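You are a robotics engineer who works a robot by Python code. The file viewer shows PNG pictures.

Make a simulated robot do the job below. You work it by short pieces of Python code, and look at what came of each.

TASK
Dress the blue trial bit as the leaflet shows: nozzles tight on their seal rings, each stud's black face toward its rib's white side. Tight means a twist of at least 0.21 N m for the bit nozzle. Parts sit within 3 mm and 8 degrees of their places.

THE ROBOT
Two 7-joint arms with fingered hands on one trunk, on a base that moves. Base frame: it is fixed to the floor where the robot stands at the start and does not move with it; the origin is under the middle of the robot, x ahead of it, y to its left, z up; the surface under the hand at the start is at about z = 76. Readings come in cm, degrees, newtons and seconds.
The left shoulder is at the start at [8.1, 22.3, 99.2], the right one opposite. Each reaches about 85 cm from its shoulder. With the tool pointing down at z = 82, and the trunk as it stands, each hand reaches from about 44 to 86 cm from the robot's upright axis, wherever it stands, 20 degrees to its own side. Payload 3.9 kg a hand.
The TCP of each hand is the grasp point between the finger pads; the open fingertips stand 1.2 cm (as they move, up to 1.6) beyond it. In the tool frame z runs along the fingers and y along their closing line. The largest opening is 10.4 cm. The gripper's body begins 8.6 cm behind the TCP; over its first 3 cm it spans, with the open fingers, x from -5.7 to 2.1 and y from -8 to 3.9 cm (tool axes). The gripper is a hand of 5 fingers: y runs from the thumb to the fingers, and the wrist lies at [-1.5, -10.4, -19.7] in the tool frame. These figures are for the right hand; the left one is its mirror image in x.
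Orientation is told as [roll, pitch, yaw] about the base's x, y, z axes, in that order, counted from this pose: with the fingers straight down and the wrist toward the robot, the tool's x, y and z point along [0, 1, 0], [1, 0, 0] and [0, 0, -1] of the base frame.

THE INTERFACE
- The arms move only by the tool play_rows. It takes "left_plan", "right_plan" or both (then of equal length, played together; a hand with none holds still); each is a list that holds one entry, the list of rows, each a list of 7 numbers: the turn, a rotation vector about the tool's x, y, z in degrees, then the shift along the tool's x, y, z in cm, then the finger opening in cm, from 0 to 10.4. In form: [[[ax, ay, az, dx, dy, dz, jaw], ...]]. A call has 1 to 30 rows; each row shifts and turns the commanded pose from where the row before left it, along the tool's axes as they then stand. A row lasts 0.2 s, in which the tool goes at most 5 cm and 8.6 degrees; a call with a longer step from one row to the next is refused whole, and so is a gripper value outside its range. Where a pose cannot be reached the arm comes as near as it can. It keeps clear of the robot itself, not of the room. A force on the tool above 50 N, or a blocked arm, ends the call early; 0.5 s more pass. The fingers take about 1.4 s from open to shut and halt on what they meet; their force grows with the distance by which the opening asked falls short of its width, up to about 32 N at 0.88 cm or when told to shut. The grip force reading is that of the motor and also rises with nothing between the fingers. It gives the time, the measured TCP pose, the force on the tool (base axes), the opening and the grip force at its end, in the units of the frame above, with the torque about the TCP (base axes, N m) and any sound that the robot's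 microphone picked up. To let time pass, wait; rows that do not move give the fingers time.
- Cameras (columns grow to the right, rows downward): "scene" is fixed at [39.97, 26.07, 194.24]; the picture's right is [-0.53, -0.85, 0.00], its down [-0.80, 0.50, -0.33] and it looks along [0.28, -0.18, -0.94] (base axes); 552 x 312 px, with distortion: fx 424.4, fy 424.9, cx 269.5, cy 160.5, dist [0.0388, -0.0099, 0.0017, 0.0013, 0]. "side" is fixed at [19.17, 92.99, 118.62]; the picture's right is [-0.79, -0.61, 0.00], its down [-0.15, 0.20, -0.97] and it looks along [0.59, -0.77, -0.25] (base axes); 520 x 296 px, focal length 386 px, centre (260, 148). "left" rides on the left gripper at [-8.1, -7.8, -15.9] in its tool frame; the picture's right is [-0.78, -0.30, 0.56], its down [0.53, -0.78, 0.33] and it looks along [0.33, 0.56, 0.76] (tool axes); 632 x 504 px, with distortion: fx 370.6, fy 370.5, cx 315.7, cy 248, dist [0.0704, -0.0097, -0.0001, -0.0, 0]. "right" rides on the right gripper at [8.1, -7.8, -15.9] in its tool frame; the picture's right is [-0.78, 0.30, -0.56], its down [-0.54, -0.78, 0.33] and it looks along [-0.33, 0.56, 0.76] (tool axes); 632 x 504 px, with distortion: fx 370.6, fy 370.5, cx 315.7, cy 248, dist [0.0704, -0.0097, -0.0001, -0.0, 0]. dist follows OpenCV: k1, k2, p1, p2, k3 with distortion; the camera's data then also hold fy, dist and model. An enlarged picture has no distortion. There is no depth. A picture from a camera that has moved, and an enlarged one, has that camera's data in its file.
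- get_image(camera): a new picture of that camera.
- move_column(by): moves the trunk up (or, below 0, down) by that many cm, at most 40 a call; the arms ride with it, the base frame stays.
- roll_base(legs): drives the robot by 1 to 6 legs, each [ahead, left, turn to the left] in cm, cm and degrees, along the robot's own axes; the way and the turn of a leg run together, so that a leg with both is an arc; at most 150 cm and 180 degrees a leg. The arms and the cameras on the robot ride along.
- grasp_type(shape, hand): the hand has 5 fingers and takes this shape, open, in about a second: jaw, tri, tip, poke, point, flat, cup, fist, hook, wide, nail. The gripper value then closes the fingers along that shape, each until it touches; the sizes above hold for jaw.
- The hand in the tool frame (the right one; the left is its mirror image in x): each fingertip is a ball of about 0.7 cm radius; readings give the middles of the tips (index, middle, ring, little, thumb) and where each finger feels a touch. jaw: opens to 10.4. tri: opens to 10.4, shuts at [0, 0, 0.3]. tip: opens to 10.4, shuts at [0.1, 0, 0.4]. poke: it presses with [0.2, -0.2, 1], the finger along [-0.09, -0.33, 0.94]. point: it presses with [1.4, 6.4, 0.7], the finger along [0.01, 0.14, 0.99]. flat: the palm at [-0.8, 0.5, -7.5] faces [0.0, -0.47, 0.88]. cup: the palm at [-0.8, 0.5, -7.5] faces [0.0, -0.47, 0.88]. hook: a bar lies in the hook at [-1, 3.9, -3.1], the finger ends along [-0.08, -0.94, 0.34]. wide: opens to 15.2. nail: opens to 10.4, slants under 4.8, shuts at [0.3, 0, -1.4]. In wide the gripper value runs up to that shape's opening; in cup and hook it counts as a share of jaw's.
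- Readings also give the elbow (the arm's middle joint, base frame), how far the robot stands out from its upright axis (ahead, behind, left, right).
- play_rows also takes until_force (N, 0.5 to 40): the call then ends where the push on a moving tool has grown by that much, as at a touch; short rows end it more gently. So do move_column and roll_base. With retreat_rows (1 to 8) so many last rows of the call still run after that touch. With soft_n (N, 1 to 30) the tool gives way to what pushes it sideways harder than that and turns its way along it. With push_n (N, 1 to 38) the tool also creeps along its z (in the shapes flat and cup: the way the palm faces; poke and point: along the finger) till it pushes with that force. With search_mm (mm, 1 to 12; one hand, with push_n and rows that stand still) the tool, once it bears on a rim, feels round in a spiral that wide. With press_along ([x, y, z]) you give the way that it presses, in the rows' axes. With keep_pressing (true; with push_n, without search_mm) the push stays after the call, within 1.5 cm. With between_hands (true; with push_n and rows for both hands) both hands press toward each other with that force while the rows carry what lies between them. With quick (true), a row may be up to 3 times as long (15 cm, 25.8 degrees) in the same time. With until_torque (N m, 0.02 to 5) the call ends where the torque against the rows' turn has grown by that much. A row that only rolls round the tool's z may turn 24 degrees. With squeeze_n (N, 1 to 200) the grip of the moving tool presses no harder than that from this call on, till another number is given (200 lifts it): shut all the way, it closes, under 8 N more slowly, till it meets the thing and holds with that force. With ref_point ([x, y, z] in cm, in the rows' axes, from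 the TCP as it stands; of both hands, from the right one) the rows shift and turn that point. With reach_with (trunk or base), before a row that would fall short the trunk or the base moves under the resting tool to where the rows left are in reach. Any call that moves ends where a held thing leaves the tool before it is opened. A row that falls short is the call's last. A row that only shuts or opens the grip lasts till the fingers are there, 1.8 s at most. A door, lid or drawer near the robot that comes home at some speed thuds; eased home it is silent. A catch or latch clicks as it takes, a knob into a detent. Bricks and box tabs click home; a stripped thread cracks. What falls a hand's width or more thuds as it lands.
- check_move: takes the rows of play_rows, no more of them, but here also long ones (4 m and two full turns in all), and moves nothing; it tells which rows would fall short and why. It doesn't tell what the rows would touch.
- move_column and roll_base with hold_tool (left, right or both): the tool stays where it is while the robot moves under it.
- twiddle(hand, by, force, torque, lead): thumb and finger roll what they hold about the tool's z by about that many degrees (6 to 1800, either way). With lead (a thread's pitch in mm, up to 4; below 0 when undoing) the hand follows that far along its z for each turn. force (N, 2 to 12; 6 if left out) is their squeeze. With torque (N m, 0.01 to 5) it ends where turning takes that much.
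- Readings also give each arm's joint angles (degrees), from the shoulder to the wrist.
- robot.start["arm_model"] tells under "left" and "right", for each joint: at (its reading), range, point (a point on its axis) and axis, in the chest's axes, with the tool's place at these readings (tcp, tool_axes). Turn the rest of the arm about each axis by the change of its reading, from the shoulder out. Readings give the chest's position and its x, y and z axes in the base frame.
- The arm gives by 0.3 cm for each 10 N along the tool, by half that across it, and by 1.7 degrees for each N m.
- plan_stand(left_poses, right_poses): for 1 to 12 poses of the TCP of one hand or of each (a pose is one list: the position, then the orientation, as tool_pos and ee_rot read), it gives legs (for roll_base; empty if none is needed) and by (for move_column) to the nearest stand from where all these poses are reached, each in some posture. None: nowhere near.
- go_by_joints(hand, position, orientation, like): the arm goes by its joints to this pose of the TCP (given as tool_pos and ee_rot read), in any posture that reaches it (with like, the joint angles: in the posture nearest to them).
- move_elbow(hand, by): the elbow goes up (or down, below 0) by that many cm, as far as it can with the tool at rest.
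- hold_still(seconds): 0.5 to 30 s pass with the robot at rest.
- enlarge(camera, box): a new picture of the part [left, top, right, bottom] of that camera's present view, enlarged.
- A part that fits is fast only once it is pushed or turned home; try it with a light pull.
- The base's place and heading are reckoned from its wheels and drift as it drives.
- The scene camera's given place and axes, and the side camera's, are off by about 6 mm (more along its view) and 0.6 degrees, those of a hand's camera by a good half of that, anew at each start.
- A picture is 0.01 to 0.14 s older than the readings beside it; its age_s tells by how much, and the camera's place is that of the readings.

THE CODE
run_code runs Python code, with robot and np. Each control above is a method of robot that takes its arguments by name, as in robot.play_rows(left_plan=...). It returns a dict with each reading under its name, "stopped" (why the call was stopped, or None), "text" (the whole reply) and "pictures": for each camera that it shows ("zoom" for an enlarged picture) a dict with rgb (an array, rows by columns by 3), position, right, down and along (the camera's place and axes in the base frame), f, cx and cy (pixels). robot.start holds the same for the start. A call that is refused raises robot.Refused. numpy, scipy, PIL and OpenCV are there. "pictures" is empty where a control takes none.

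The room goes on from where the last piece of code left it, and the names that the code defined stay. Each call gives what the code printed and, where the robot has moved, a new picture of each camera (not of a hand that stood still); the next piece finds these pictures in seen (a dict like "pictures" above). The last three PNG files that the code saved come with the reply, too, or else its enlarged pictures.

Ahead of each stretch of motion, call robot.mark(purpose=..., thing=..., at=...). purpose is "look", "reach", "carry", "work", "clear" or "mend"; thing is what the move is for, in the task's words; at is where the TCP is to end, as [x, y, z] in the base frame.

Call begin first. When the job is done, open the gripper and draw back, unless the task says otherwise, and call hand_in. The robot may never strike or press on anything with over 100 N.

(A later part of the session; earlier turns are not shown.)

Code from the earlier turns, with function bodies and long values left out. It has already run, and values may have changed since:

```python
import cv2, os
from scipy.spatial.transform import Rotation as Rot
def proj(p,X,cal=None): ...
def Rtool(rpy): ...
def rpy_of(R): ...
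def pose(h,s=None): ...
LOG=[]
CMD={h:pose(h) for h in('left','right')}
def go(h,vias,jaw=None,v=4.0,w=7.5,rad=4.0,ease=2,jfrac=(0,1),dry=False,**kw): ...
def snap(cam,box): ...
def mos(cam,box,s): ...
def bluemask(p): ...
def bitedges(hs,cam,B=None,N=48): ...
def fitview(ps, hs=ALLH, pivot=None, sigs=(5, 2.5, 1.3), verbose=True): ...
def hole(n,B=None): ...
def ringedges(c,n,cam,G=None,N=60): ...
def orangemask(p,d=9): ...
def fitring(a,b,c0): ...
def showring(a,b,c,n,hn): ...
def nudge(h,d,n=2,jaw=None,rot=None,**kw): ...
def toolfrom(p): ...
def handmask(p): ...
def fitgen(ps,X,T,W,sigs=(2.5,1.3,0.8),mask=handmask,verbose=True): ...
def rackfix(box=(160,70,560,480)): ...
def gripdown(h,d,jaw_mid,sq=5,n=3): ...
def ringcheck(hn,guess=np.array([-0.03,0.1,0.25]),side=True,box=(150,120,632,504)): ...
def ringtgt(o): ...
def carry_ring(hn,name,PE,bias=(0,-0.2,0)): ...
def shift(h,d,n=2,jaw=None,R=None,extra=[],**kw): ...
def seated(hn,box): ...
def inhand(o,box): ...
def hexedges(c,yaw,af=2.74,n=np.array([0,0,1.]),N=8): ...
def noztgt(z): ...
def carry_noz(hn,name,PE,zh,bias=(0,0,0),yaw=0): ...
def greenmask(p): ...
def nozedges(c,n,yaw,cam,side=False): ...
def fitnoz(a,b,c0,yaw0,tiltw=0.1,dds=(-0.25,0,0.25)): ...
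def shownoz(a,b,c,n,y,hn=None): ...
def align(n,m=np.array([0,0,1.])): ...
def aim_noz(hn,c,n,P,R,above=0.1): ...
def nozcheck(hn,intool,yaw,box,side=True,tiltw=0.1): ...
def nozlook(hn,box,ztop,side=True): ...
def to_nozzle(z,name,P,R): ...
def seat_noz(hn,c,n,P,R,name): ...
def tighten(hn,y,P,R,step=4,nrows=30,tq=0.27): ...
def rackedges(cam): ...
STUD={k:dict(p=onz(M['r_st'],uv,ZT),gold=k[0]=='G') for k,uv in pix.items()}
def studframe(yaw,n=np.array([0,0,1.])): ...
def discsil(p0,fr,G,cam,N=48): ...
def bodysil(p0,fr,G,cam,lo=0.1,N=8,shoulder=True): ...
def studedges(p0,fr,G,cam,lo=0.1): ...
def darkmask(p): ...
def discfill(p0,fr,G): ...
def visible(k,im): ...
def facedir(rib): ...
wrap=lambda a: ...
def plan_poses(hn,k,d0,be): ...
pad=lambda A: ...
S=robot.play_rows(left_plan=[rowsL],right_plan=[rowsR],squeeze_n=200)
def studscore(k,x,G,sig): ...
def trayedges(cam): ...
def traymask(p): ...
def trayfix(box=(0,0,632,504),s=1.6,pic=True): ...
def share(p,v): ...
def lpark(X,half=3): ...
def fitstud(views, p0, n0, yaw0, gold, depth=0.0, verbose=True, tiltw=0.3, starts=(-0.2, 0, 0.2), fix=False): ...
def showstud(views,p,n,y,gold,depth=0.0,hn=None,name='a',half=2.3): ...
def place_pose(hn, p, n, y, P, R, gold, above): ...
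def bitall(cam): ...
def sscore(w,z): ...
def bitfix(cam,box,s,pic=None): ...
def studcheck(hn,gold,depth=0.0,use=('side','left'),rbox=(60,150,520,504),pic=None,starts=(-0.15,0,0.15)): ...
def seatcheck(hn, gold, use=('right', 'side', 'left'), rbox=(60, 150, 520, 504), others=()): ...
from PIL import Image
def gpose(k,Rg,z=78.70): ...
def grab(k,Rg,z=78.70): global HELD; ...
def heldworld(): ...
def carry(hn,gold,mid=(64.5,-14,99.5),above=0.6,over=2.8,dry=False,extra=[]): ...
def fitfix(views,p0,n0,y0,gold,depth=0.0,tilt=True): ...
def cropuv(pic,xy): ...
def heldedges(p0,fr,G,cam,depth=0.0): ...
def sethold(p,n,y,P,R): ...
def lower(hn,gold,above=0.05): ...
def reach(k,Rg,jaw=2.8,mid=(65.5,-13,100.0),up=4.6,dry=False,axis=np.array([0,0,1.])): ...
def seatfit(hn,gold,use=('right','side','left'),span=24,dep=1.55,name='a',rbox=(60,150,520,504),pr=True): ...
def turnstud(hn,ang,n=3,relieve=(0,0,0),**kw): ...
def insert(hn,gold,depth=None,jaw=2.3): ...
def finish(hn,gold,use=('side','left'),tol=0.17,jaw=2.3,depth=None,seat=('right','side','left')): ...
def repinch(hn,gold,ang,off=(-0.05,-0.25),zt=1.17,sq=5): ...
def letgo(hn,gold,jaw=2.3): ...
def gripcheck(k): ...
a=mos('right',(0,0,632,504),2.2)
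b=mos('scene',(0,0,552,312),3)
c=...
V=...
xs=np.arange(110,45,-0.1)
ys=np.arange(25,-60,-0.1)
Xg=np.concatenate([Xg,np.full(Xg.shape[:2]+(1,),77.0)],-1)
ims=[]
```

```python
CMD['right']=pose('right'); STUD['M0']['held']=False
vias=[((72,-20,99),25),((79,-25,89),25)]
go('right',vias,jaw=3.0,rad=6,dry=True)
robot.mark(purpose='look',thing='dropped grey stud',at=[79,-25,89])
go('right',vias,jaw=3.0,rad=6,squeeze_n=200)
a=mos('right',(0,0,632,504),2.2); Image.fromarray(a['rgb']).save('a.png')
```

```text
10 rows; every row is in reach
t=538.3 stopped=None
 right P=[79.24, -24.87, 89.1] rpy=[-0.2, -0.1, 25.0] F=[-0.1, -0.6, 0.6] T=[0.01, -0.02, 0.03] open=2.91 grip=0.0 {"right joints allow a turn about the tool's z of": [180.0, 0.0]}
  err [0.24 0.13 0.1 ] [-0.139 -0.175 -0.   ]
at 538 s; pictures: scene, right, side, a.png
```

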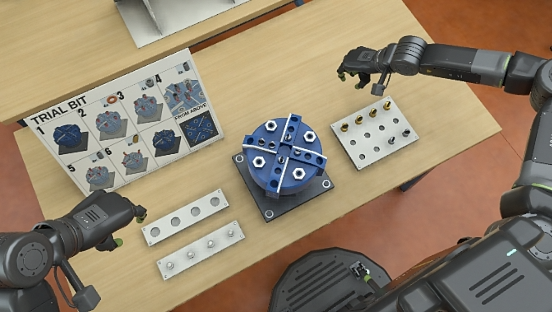

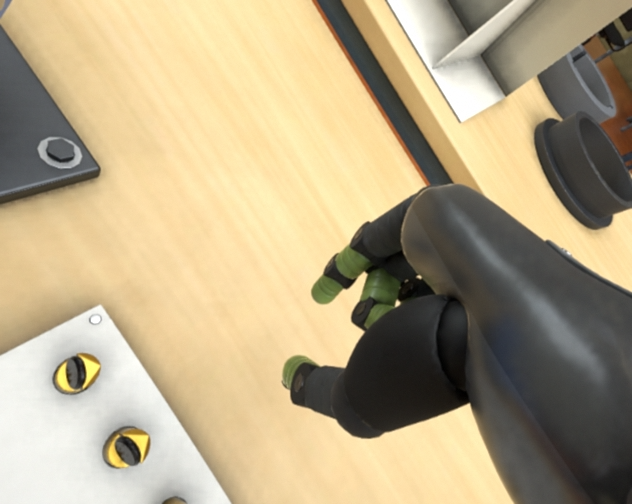

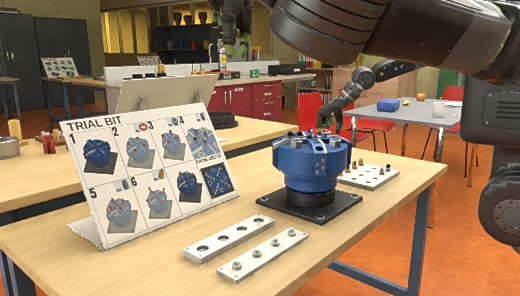

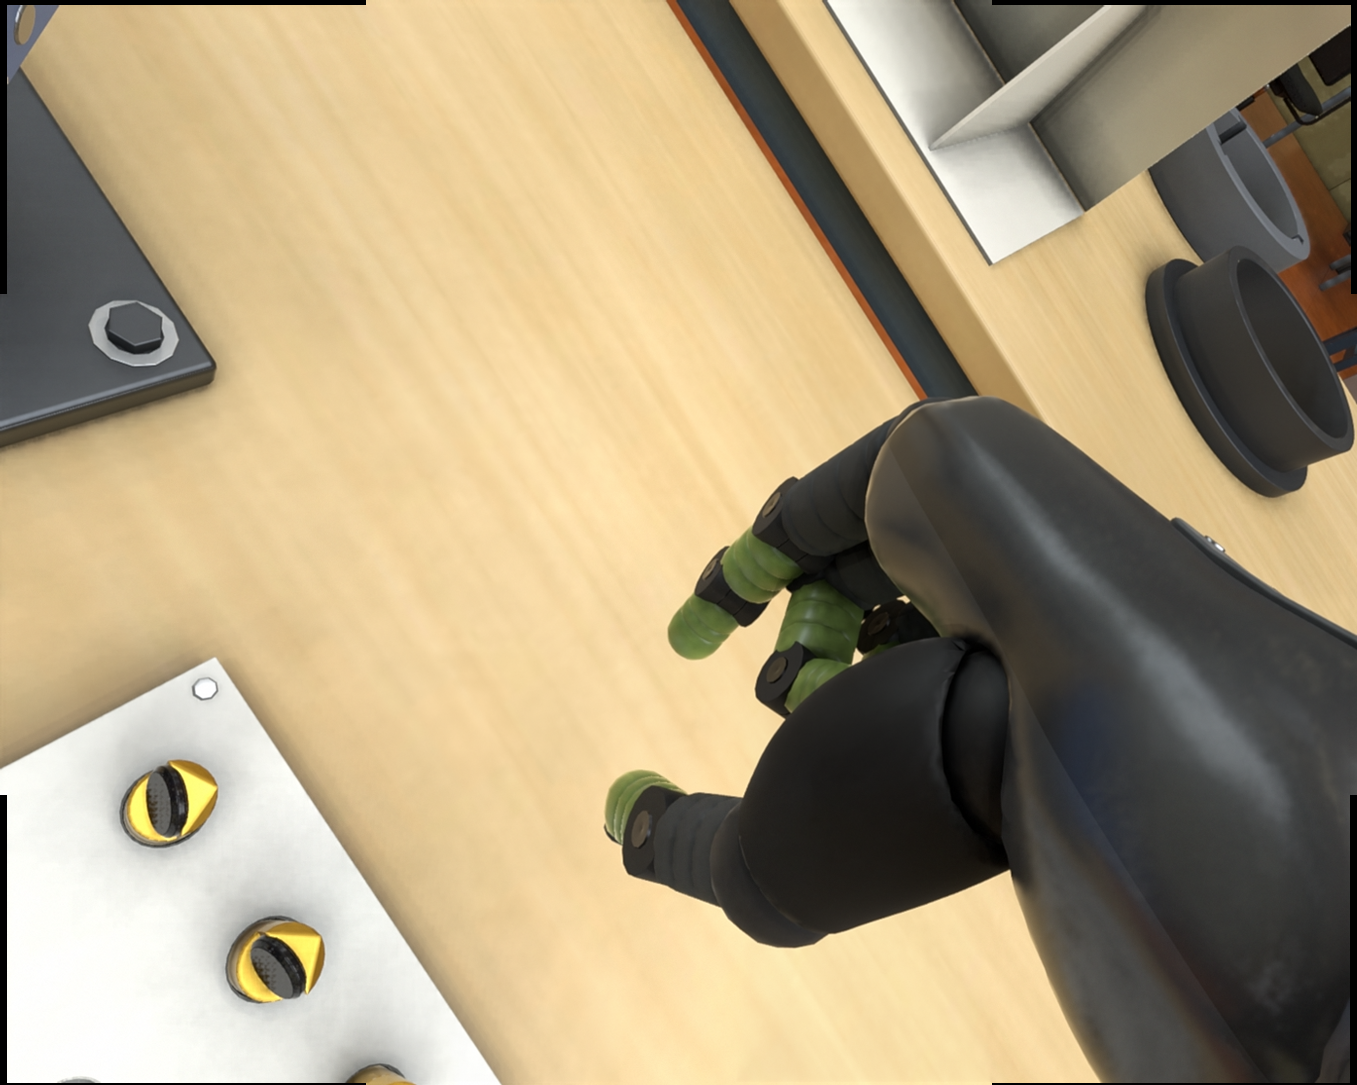

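```python
a=mos('scene',(150,130,552,312),4); Image.fromarray(a['rgb']).save('a.png')
b=mos('side',(280,150,520,296),5.5); Image.fromarray(b['rgb']).save('b.png')
c=mos('left',(440,0,632,504),2.5); Image.fromarray(c['rgb']).save('c.png')
```

```text
at 538 s; pictures: a.png, b.png, c.png
```

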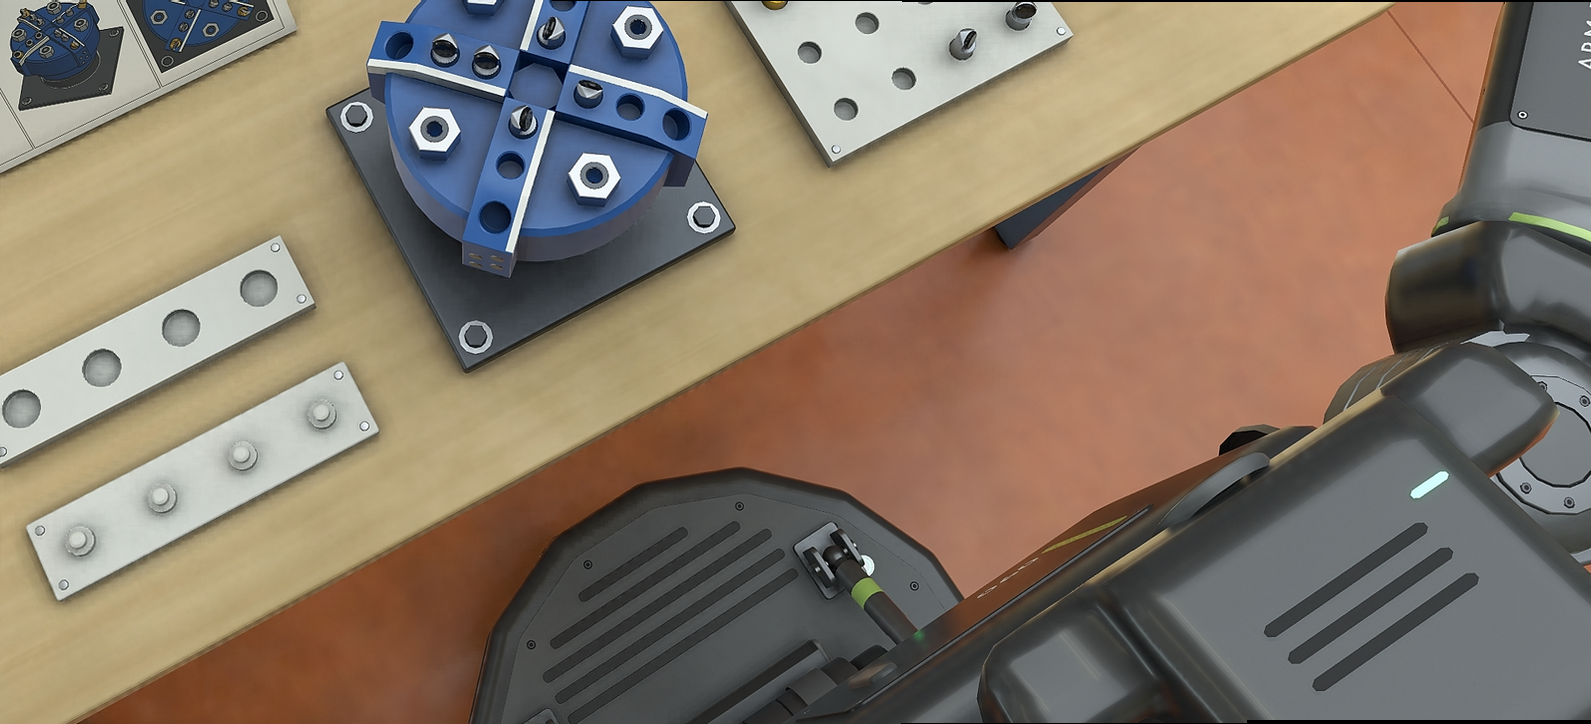

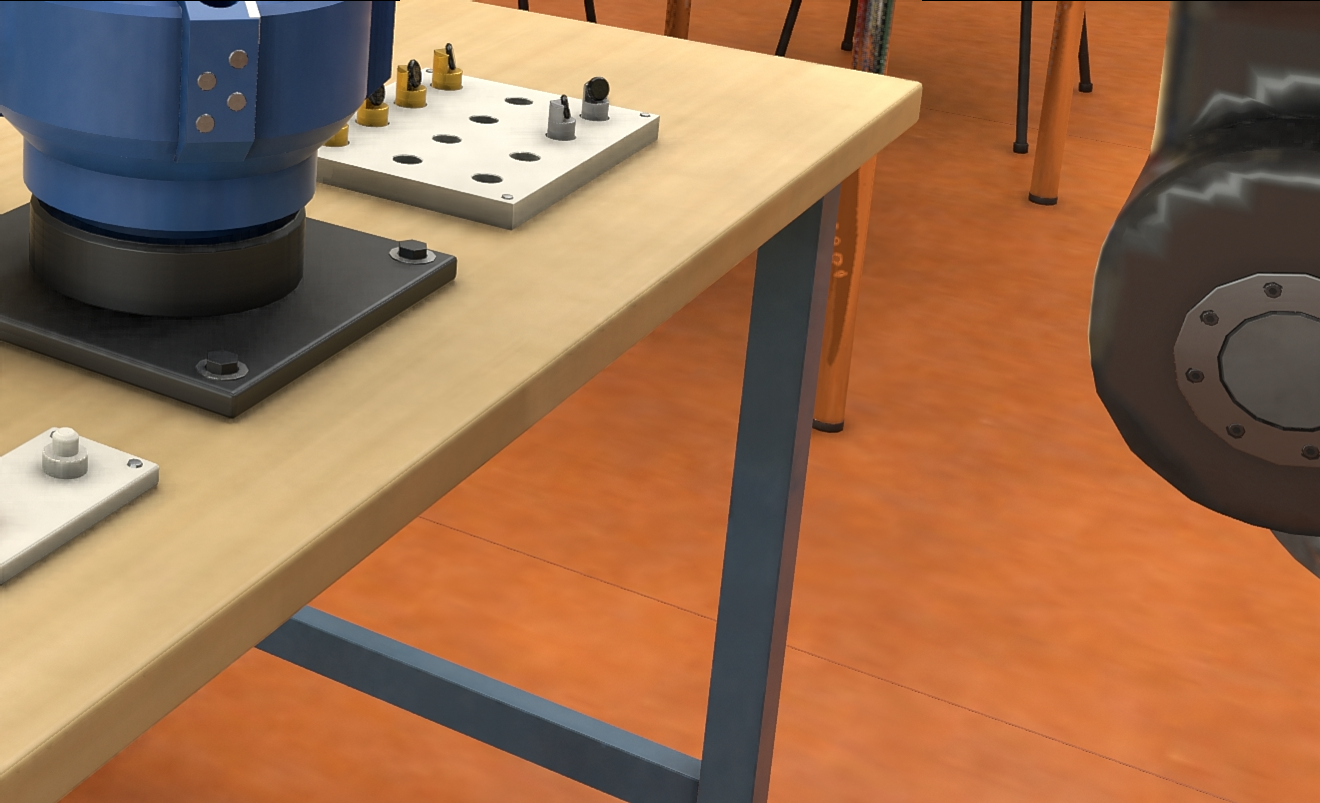

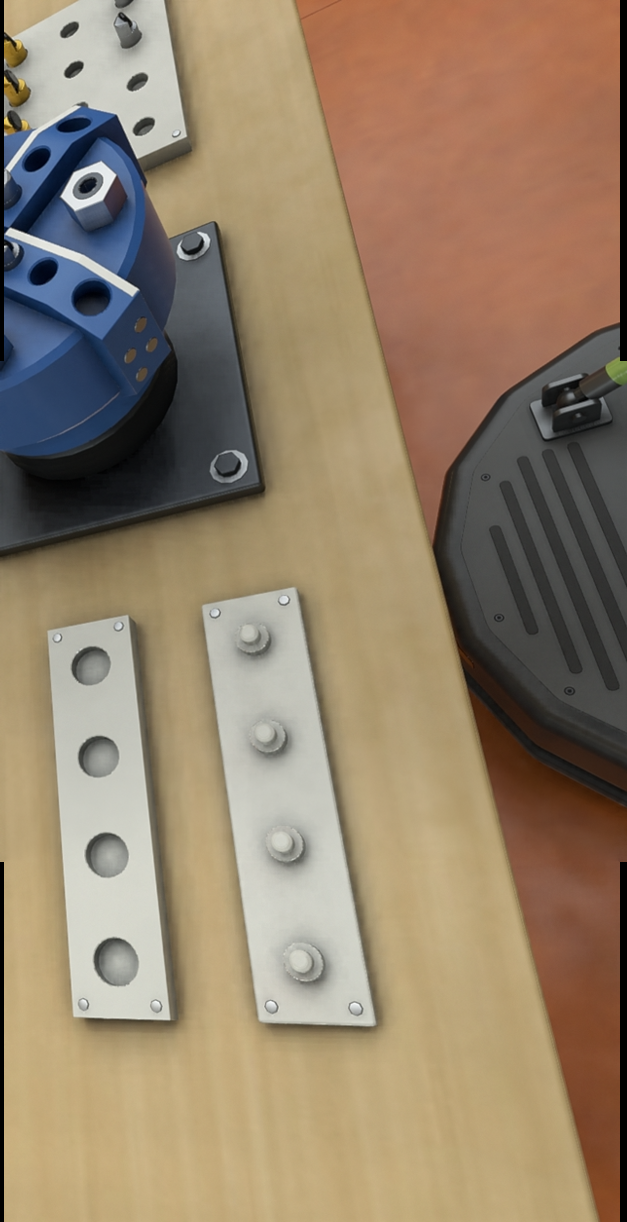

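```python
def rectify(pic,xr,yr,z,res=0.1):
    xs=np.arange(xr[1],xr[0],-res); ys=np.arange(yr[1],yr[0],-res); Xg=np.stack(np.meshgrid(xs,ys,indexing='ij'),-1); Xg=np.concatenate([Xg,np.full(Xg.shape[:2]+(1,),float(z))],-1)
    uv=proj(pic,Xg.reshape(-1,3)).reshape(len(xs),len(ys),2).astype(np.float32); im=cv2.remap(pic['rgb'],uv[...,0],uv[...,1],cv2.INTER_LINEAR).copy()
    st=5 if res<0.08 else (10 if res<0.2 else 20)
    for x in range(int(xr[0])//st*st,int(xr[1]),st): cv2.putText(im,'_'+str(x),(0,int((xr[1]-x)/res)),0,0.4,(255,0,0))
    for y in range(int(yr[0])//st*st,int(yr[1]),st): cv2.putText(im,'|'+str(y),(int((yr[1]-y)/res),12),0,0.4,(255,0,0))
    return im
vr=mos('right',(0,0,632,504),2.2)
ims=[rectify(q,(55,90),(-20,15),77.8,0.06) for q in (vr,V['right'],V['scene'],V['left'],V['side'])]
for im in ims: cv2.circle(im,(int((15-2.63)/0.06),int((90-69.96)/0.06)),int(6.5/0.06),(255,255,0),1)
ims.append(np.zeros_like(ims[0]))
Image.fromarray(np.vstack([np.hstack(ims[:3]),np.hstack(ims[3:])])).save('a.png')
z=snap('scene',[340,250,400,290]); Image.fromarray(z['rgb']).save('b.png')
Image.fromarray(robot.start['pictures']['scene']['rgb']).resize((1104,624)).save('c.png')
```

```text
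at 538 s; pictures: a.png, b.png, c.png
```

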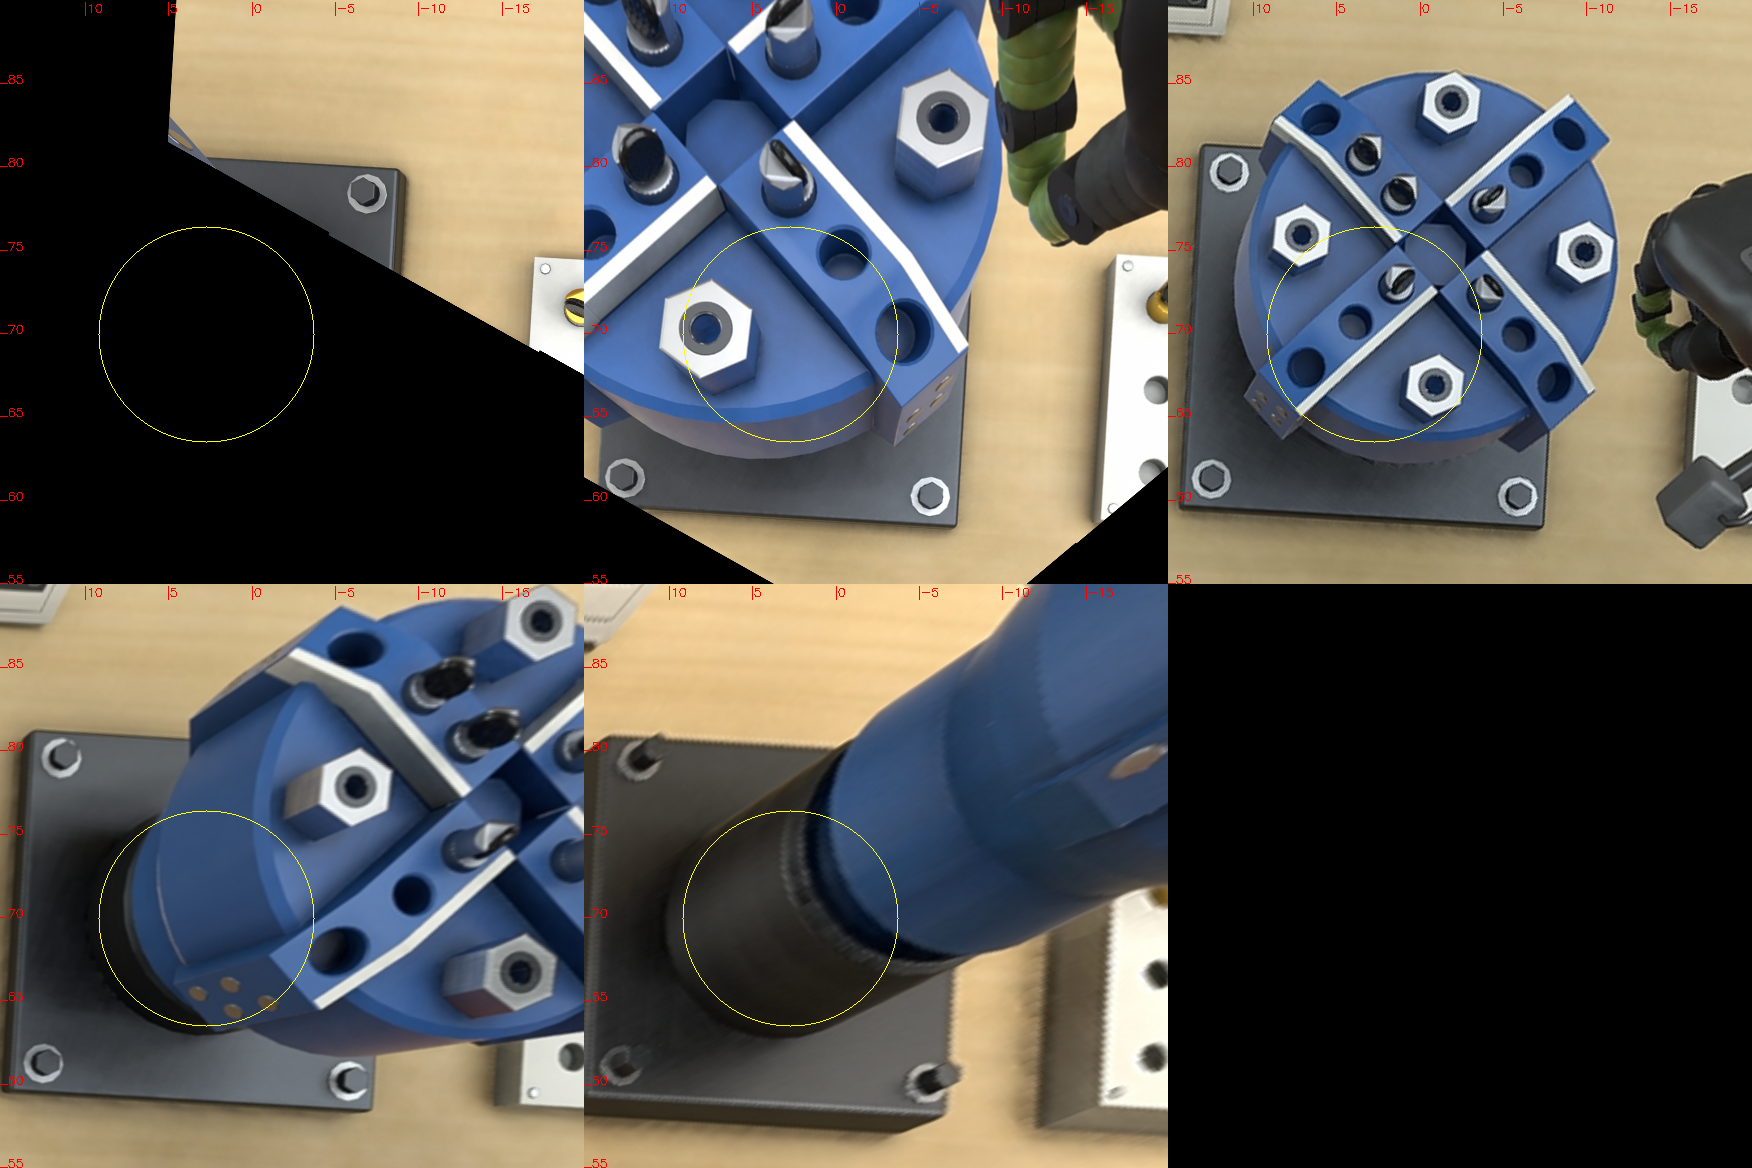

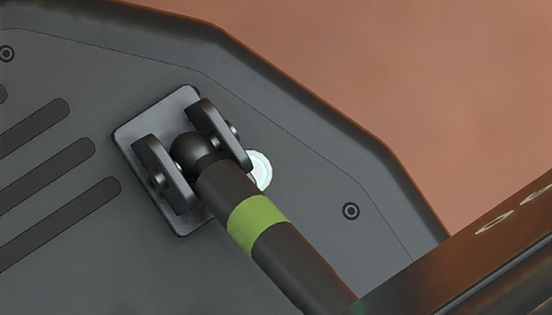

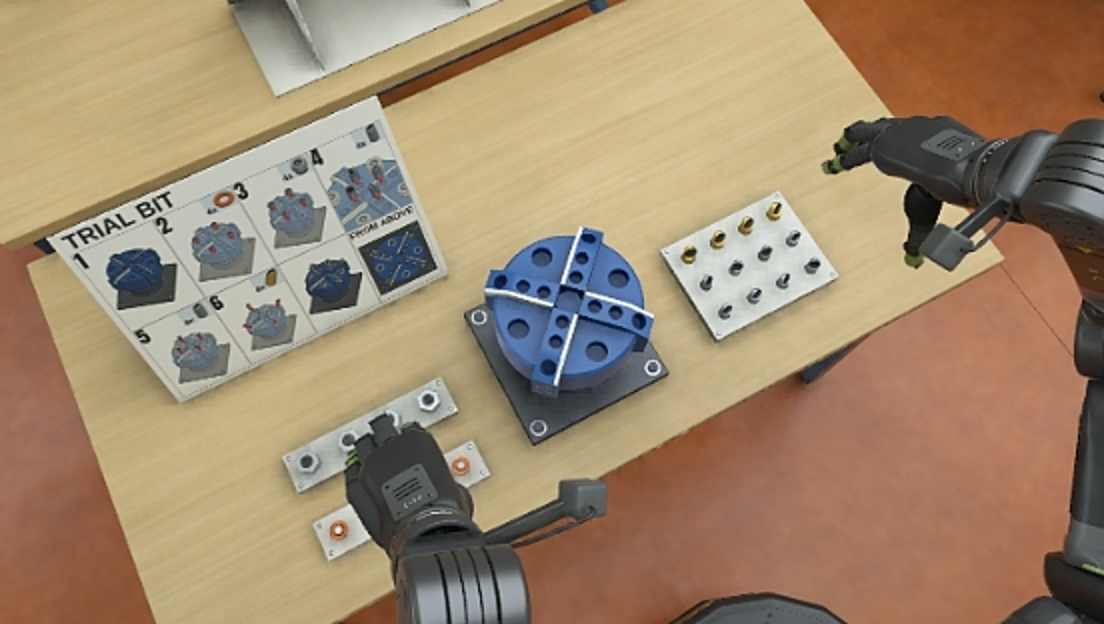

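```python
vias=[((69,-20,86),22)]
go('right',vias,dry=True)
robot.mark(purpose='look',thing='dropped grey stud',at=[69,-20,86])
go('right',vias)
a=mos('right',(0,0,632,504),2.2); Image.fromarray(a['rgb']).save('a.png')
```

```text
5 rows; every row is in reach
t=539.6 stopped=None
 right P=[68.96, -19.89, 86.18] rpy=[-0.2, 0.0, 21.9] F=[0.7, -0.2, 0.0] T=[-0.01, -0.01, 0.02] open=2.89 grip=0.1 {"right joints allow a turn about the tool's z of": [330.0, -10.0]}
  err [-0.04  0.11  0.18] [-0.186 -0.075 -0.1  ]
at 540 s; pictures: scene, right, side, a.png
```

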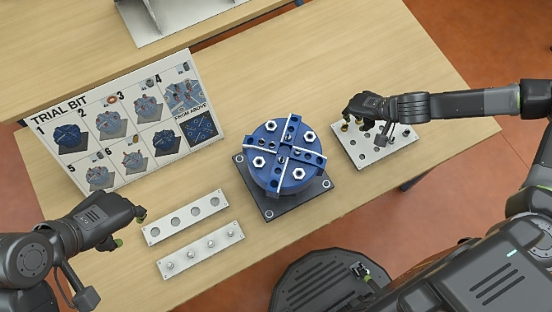

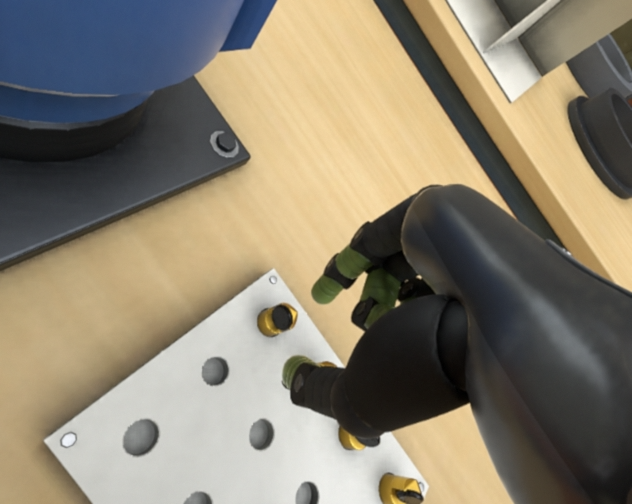

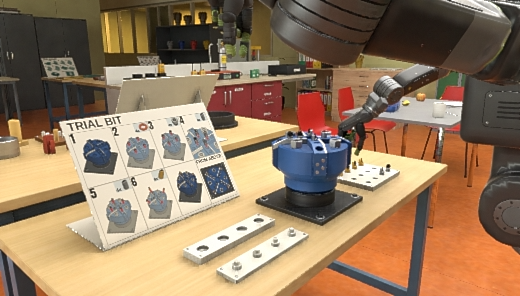

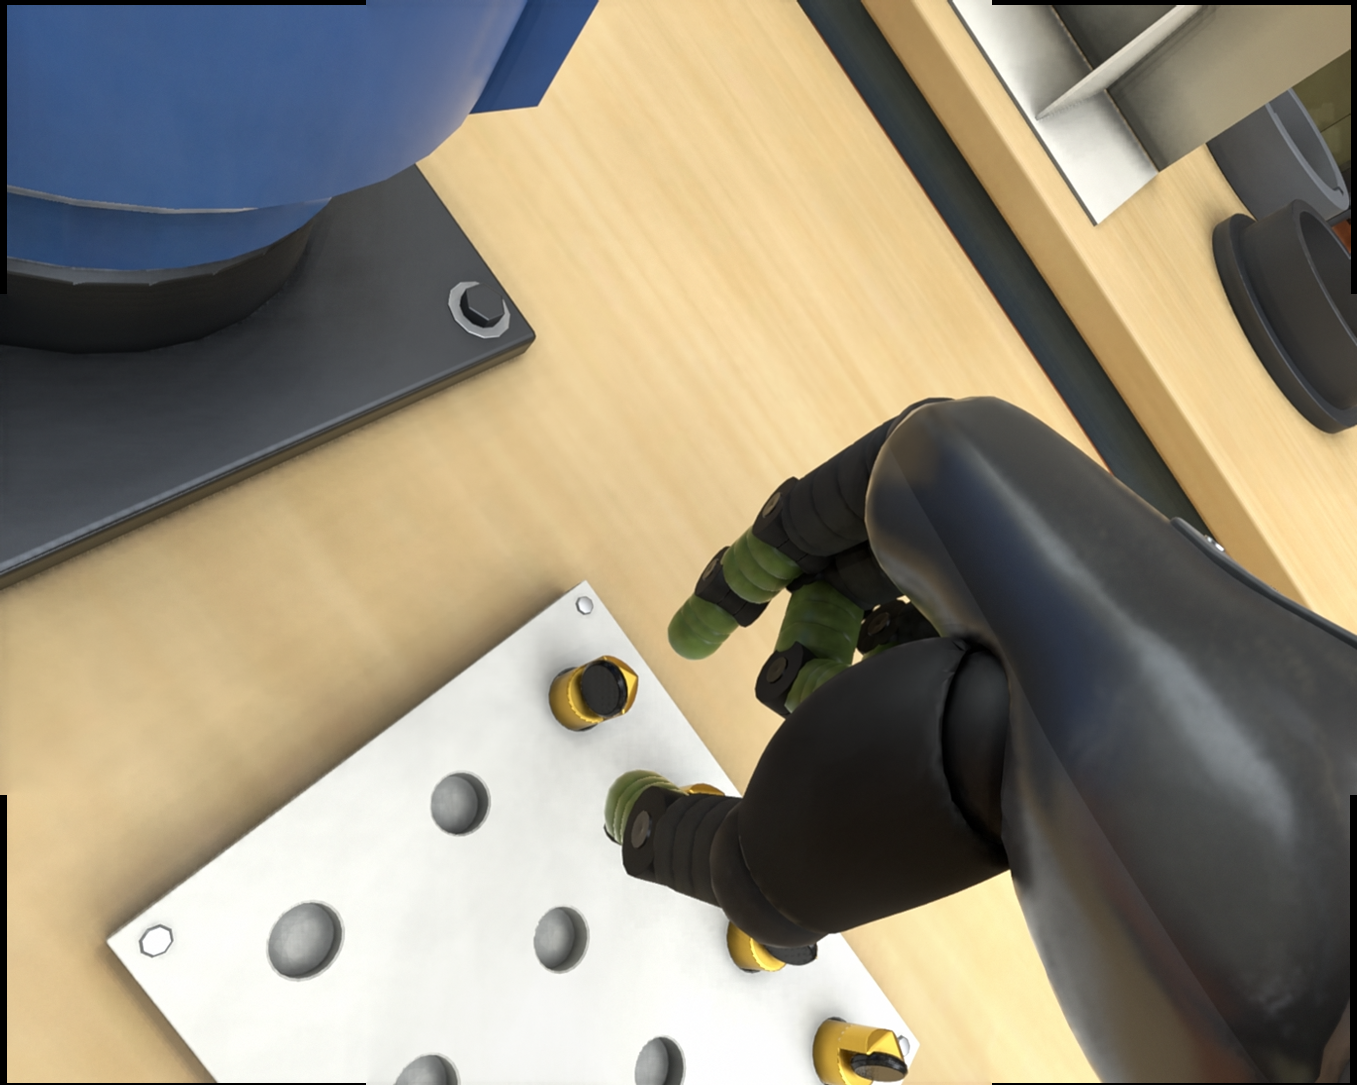

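```python
a=mos('scene',(0,0,552,312),3); Image.fromarray(a['rgb']).save('a.png')
b=mos('side',(0,150,300,296),5); Image.fromarray(b['rgb']).save('b.png')
r=rectify(a,(-40,160),(-140,90),0.8,0.2); Image.fromarray(r).save('c.png')
print(robot.plan_stand(right_poses=[[0,-60,0.9,0,0,0]]))
```

```text
{'stopped': None, 'text': 'legs: None\nby: None', 'legs': None, 'by': None, 'pictures': {}}
at 540 s; pictures: scene, side, a.png, b.png, c.png
```

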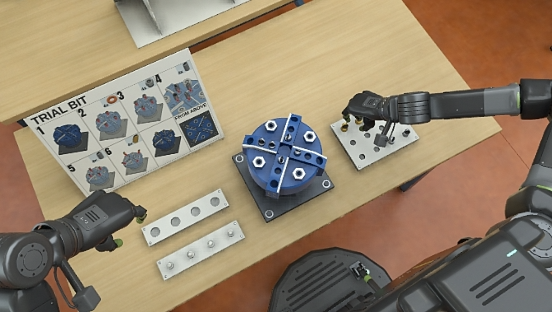

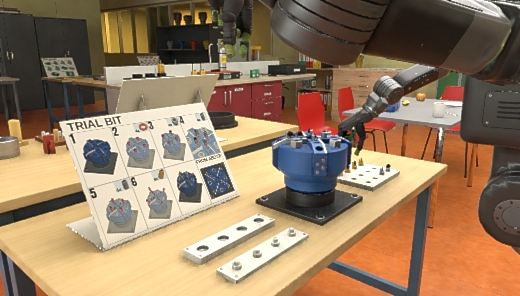

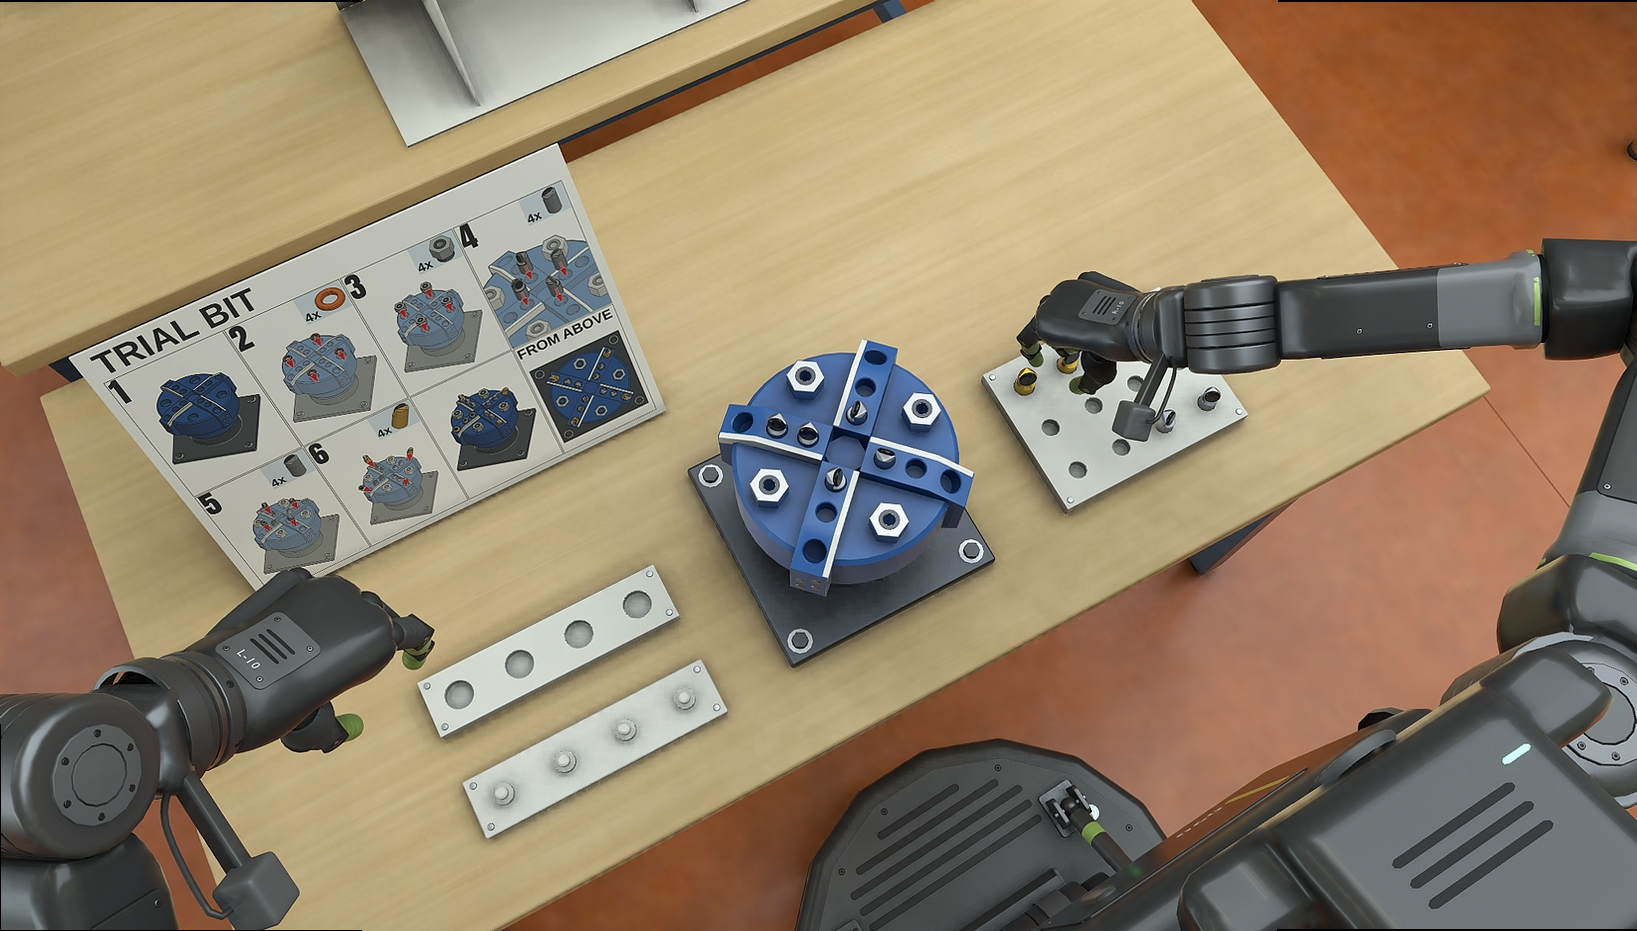

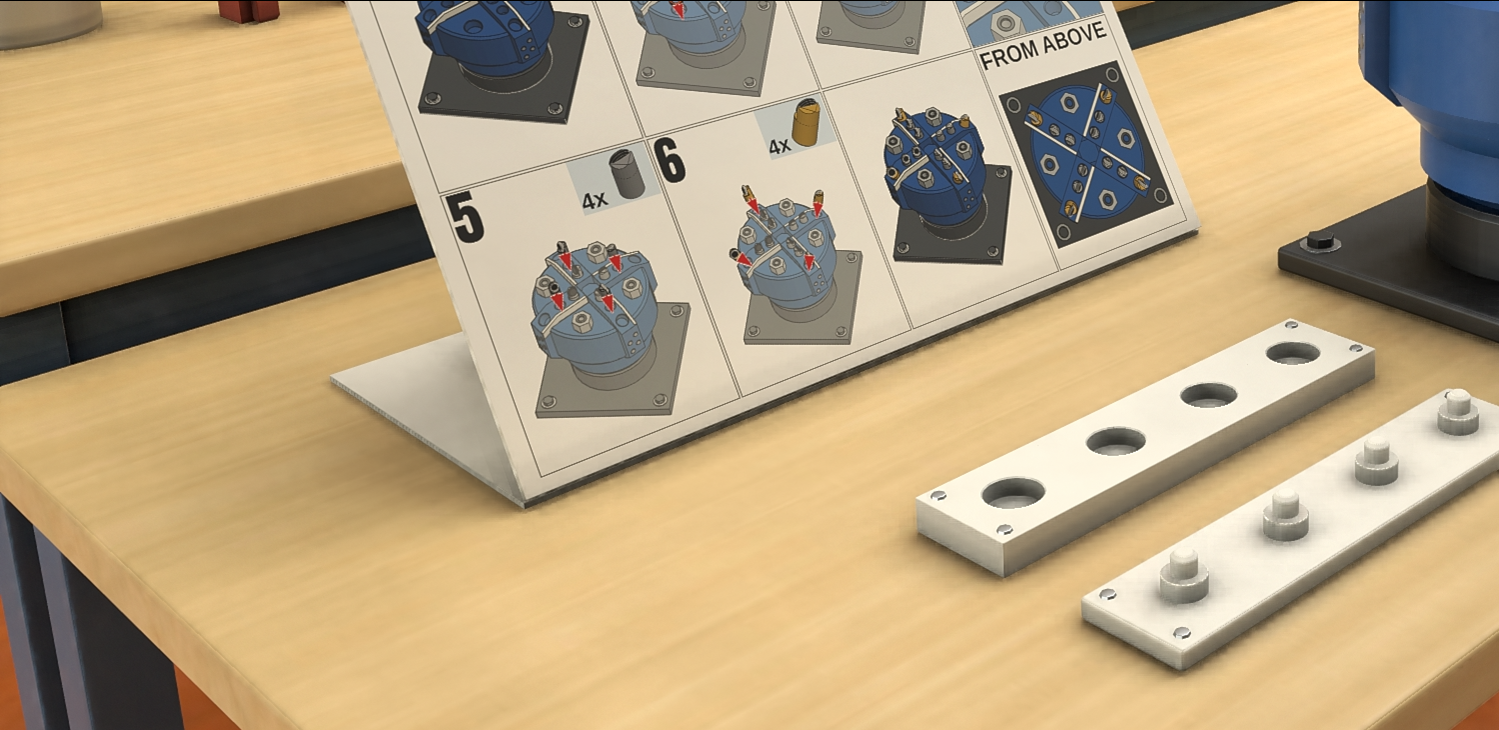

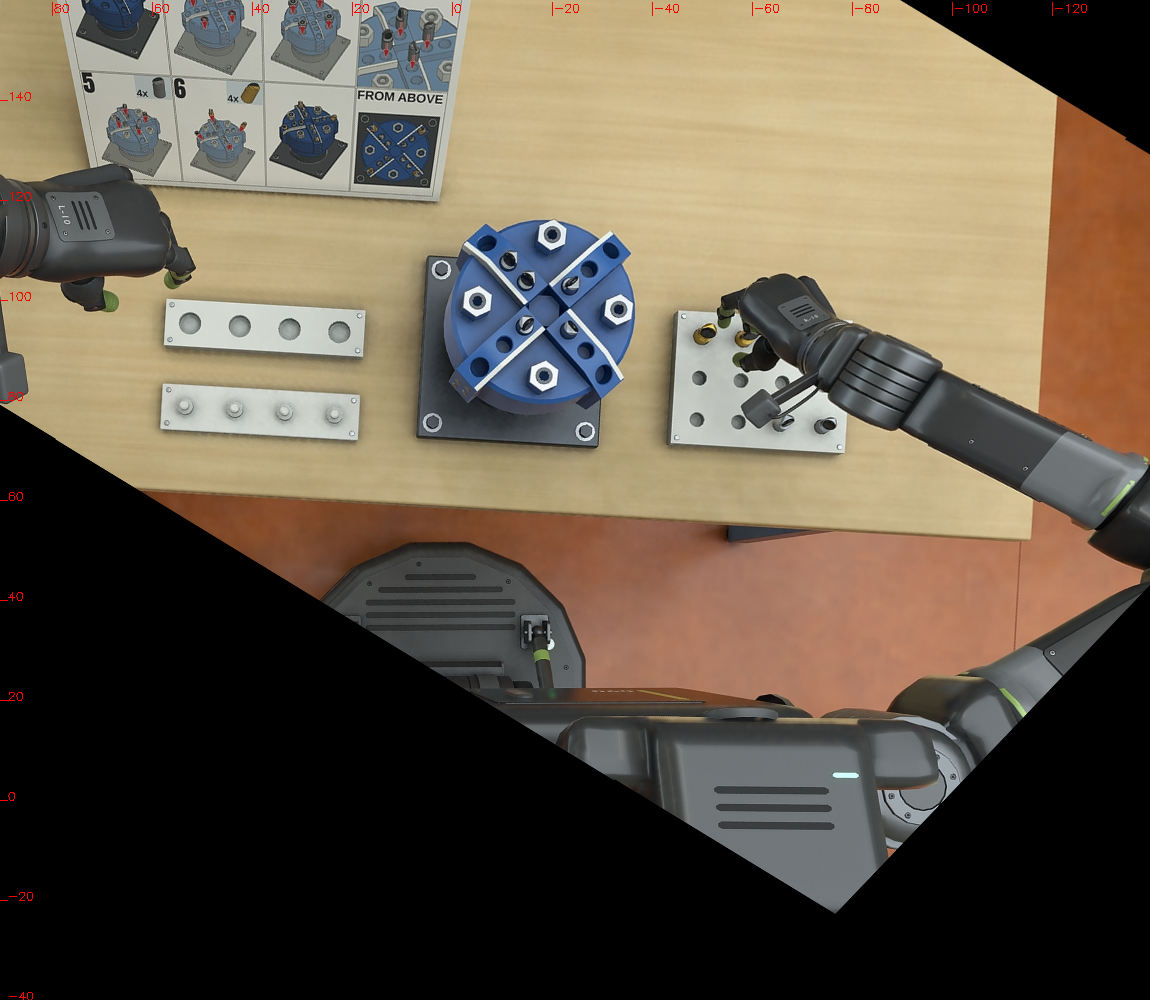

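```python
import time
print(rpy_of(Rot.from_euler('y',28,degrees=True).as_matrix()@Rtool([0,0,0])), Rtool([0,28,0])@[-1.5,-10.4,-19.7], Rtool([0,-28,0])@[-1.5,-10.4,-19.7])
for z in(1,5,10,15,20,30,40):
    out=[]
    for rpy in([0,0,0],[0,28,0],[0,45,0],[0,15,-90],[0,28,-45],[0,28,90]):
        o=robot.plan_stand(right_poses=[[24,-45,z]+rpy]); out.append((o['legs'],o['by']))
    print(z,out)
print(robot.start['arm_model']['right'])
```

```text
[ 0. 28.  0.] [ 0.066 -1.5   22.277] [-18.431  -1.5    12.512]
1 [(None, None), (None, None), (None, None), (None, None), (None, None), (None, None)]
5 [([[-22.5, -22.5, 0.0]], -30.0), ([[-15.0, -22.5, 0.0]], -30.0), ([[-7.5, -22.5, 0.0]], -30.0), ([[-15.0, -15.0, 0.0]], -30.0), ([[-15.0, -22.5, 0.0]], -30.0), ([[-7.5, -15.0, 0.0]], -30.0)]
10 [([[-22.5, -22.5, 0.0]], -30.0), ([[-15.0, -22.5, 0.0]], -30.0), ([[-7.5, -22.5, 0.0]], -30.0), ([[-15.0, -15.0, 0.0]], -30.0), ([[-15.0, -22.5, 0.0]], -30.0), ([[-7.5, -15.0, 0.0]], -30.0)]
15 [([[-15.0, -22.5, 0.0]], -30.0), ([[-7.5, -15.0, 0.0]], -30.0), ([[0.0, -15.0, 0.0]], -30.0), ([[-7.5, -7.5, 0.0]], -30.0), ([[-7.5, -15.0, 0.0]], -30.0), ([[-7.5, -7.5, 0.0]], -30.0)]
20 [([[-7.5, -15.0, 0.0]], -30.0), ([[0.0, -7.5, 0.0]], -30.0), ([[0.0, -7.5, 0.0]], -30.0), ([], -30.0), ([[0.0, -7.5, 0.0]], -30.0), ([[-7.5, 0.0, 0.0]], -30.0)]
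30 [([[-7.5, 0.0, 0.0]], -30.0), ([], -30.0), ([], -30.0), ([], -30.0), ([], -30.0), ([], -30.0)]
40 [([], -30.0), ([], -20.0), ([], -20.0), ([], -20.0), ([], -20.0), ([], -20.0)]
{'at': [137.6, 28.6, -60.2, 66.98, -105.05, 114.05, -145.75], 'range': [[-66.0, 170.0], [-23.0, 147.0], [-147.0, 147.0], [2.0, 144.0], [-164.0, 164.0], [-115.0, 115.0], [-172.0, 172.0]], 'point': [[3.72, -15.39, 0.01], [3.72, -22.34, 0.01], [9.52, -27.04, 6.39], [22.88, -36.5, 22.58], [25.48, -33.01, 31.45], [28.55, -22.45, 48.82], [32.86, -22.44, 45.41]], 'axis': [[0.0001, -1.0, -0.0003], [0.7403, 0.0003, -0.6723], [0.5903, -0.4789, 0.6498], [-0.8023, -0.4366, 0.4071], [0.1492, 0.5137, 0.8449], [-0.3498, 0.8266, -0.4408], [0.7838, 0.0005, -0.621]], 'slides': [False, False, False, False, False, False, False], 'tcp': [43.63, -20.93, 32.37], 'tool_axes': [[-0.0004, 1.0, 0.0004], [0.9677, 0.0003, 0.2523], [0.2523, 0.0005, -0.9677]]}
at 540 s; pictures: scene, side
```

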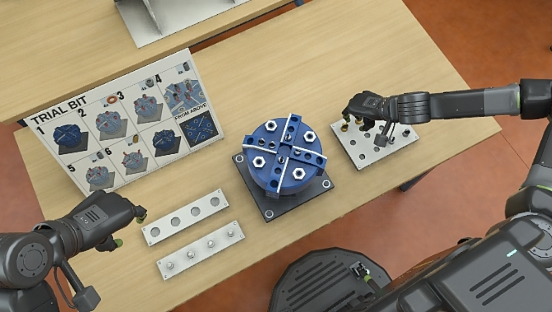

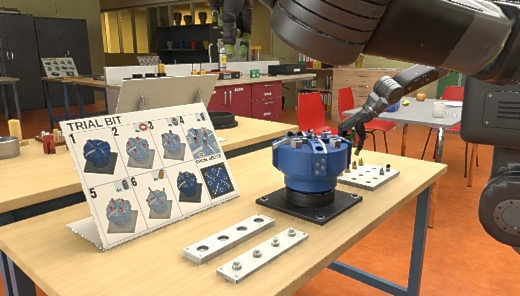

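```python
for z in(1.1,1.3,1.6,2,2.5,3,4):
    out=[]
    for rpy in([0,0,0],[0,15,0],[0,28,0],[0,15,-90],[0,15,-45]):
        o=robot.plan_stand(right_poses=[[24,-45,z]+rpy]); out.append((o['legs'],o['by']))
    print(z,out)
```

```text
1.1 [(None, None), (None, None), (None, None), (None, None), (None, None)]
1.3 [(None, None), (None, None), (None, None), (None, None), (None, None)]
1.6 [(None, None), (None, None), ([[-22.5, -30.0, 0.0], [0.0, 0.0, 15.0]], -30.0), (None, None), (None, None)]
2 [(None, None), (None, None), ([[-15.0, -22.5, 0.0]], -30.0), (None, None), (None, None)]
2.5 [(None, None), ([[-15.0, -22.5, 0.0]], -30.0), ([[-15.0, -22.5, 0.0]], -30.0), ([[-15.0, -15.0, 0.0]], -30.0), ([[-22.5, -22.5, 0.0]], -30.0)]
3 [(None, None), ([[-15.0, -22.5, 0.0]], -30.0), ([[-15.0, -22.5, 0.0]], -30.0), ([[-15.0, -15.0, 0.0]], -30.0), ([[-15.0, -15.0, 0.0]], -30.0)]
4 [(None, None), ([[-15.0, -22.5, 0.0]], -30.0), ([[-15.0, -22.5, 0.0]], -30.0), ([[-15.0, -15.0, 0.0]], -30.0), ([[-15.0, -15.0, 0.0]], -30.0)]
at 540 s; pictures: scene, side
```

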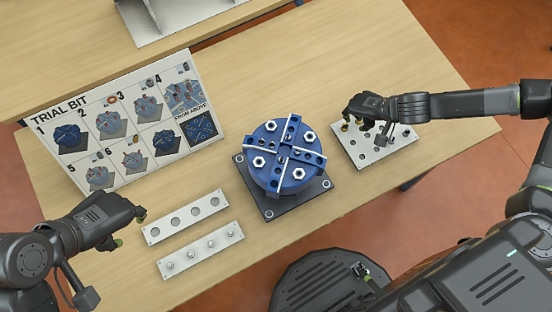

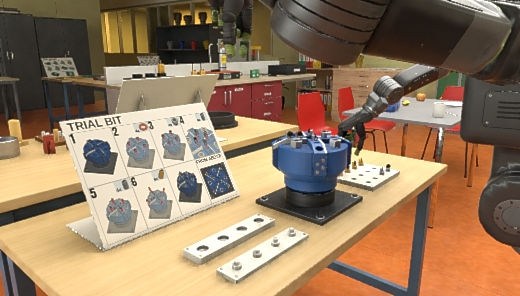

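```python
CAMP=np.array([8.1,-7.8,-15.9]); CAMD=np.array([-0.33,0.56,0.76])
for tgt,rpy in(((38,-42,68),[0,0,30]),((38,-42,62),[0,0,40]),((36,-45,60),[0,0,50]),((36,-45,55),[0,0,60])):
    Rt=Rtool(rpy); print(tgt,'cam',np.array(tgt)+Rt@CAMP,Rt@CAMD)
    go('right',[((60,-30,88),20),((40,-42,84),15),(tgt,Rt)],rad=8,dry=True)
```

```text
(38, -42, 68) cam [ 27.195 -38.885  83.9  ] [ 0.65  -0.006 -0.76 ]
15 rows; right hand would fall short: row 14, 15 (row 14: joint 3, 7 at its end (1 is at the shoulder); short by 0.8 cm and 1.0 degrees; another posture of the arm reaches the last pose; with reach_with the robot looks for a place from which the rows are in reach)
(38, -42, 62) cam [ 26.818 -40.809  77.9  ] [ 0.641  0.107 -0.76 ]
17 rows; right hand would fall short: row 15, 16, 17 (row 15: joint 3, 7 at its end (1 is at the shoulder); short by 3.1 cm and 3.0 degrees; another posture of the arm reaches the last pose; with reach_with the robot looks for a place from which the rows are in reach)
(36, -45, 60) cam [ 24.781 -45.769  75.9  ] [ 0.613  0.217 -0.76 ]
17 rows; every row is in reach
(36, -45, 55) cam [ 25.085 -47.705  70.9  ] [ 0.566  0.32  -0.76 ]
19 rows; every row is in reach
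at 540 s; pictures: scene, side
```

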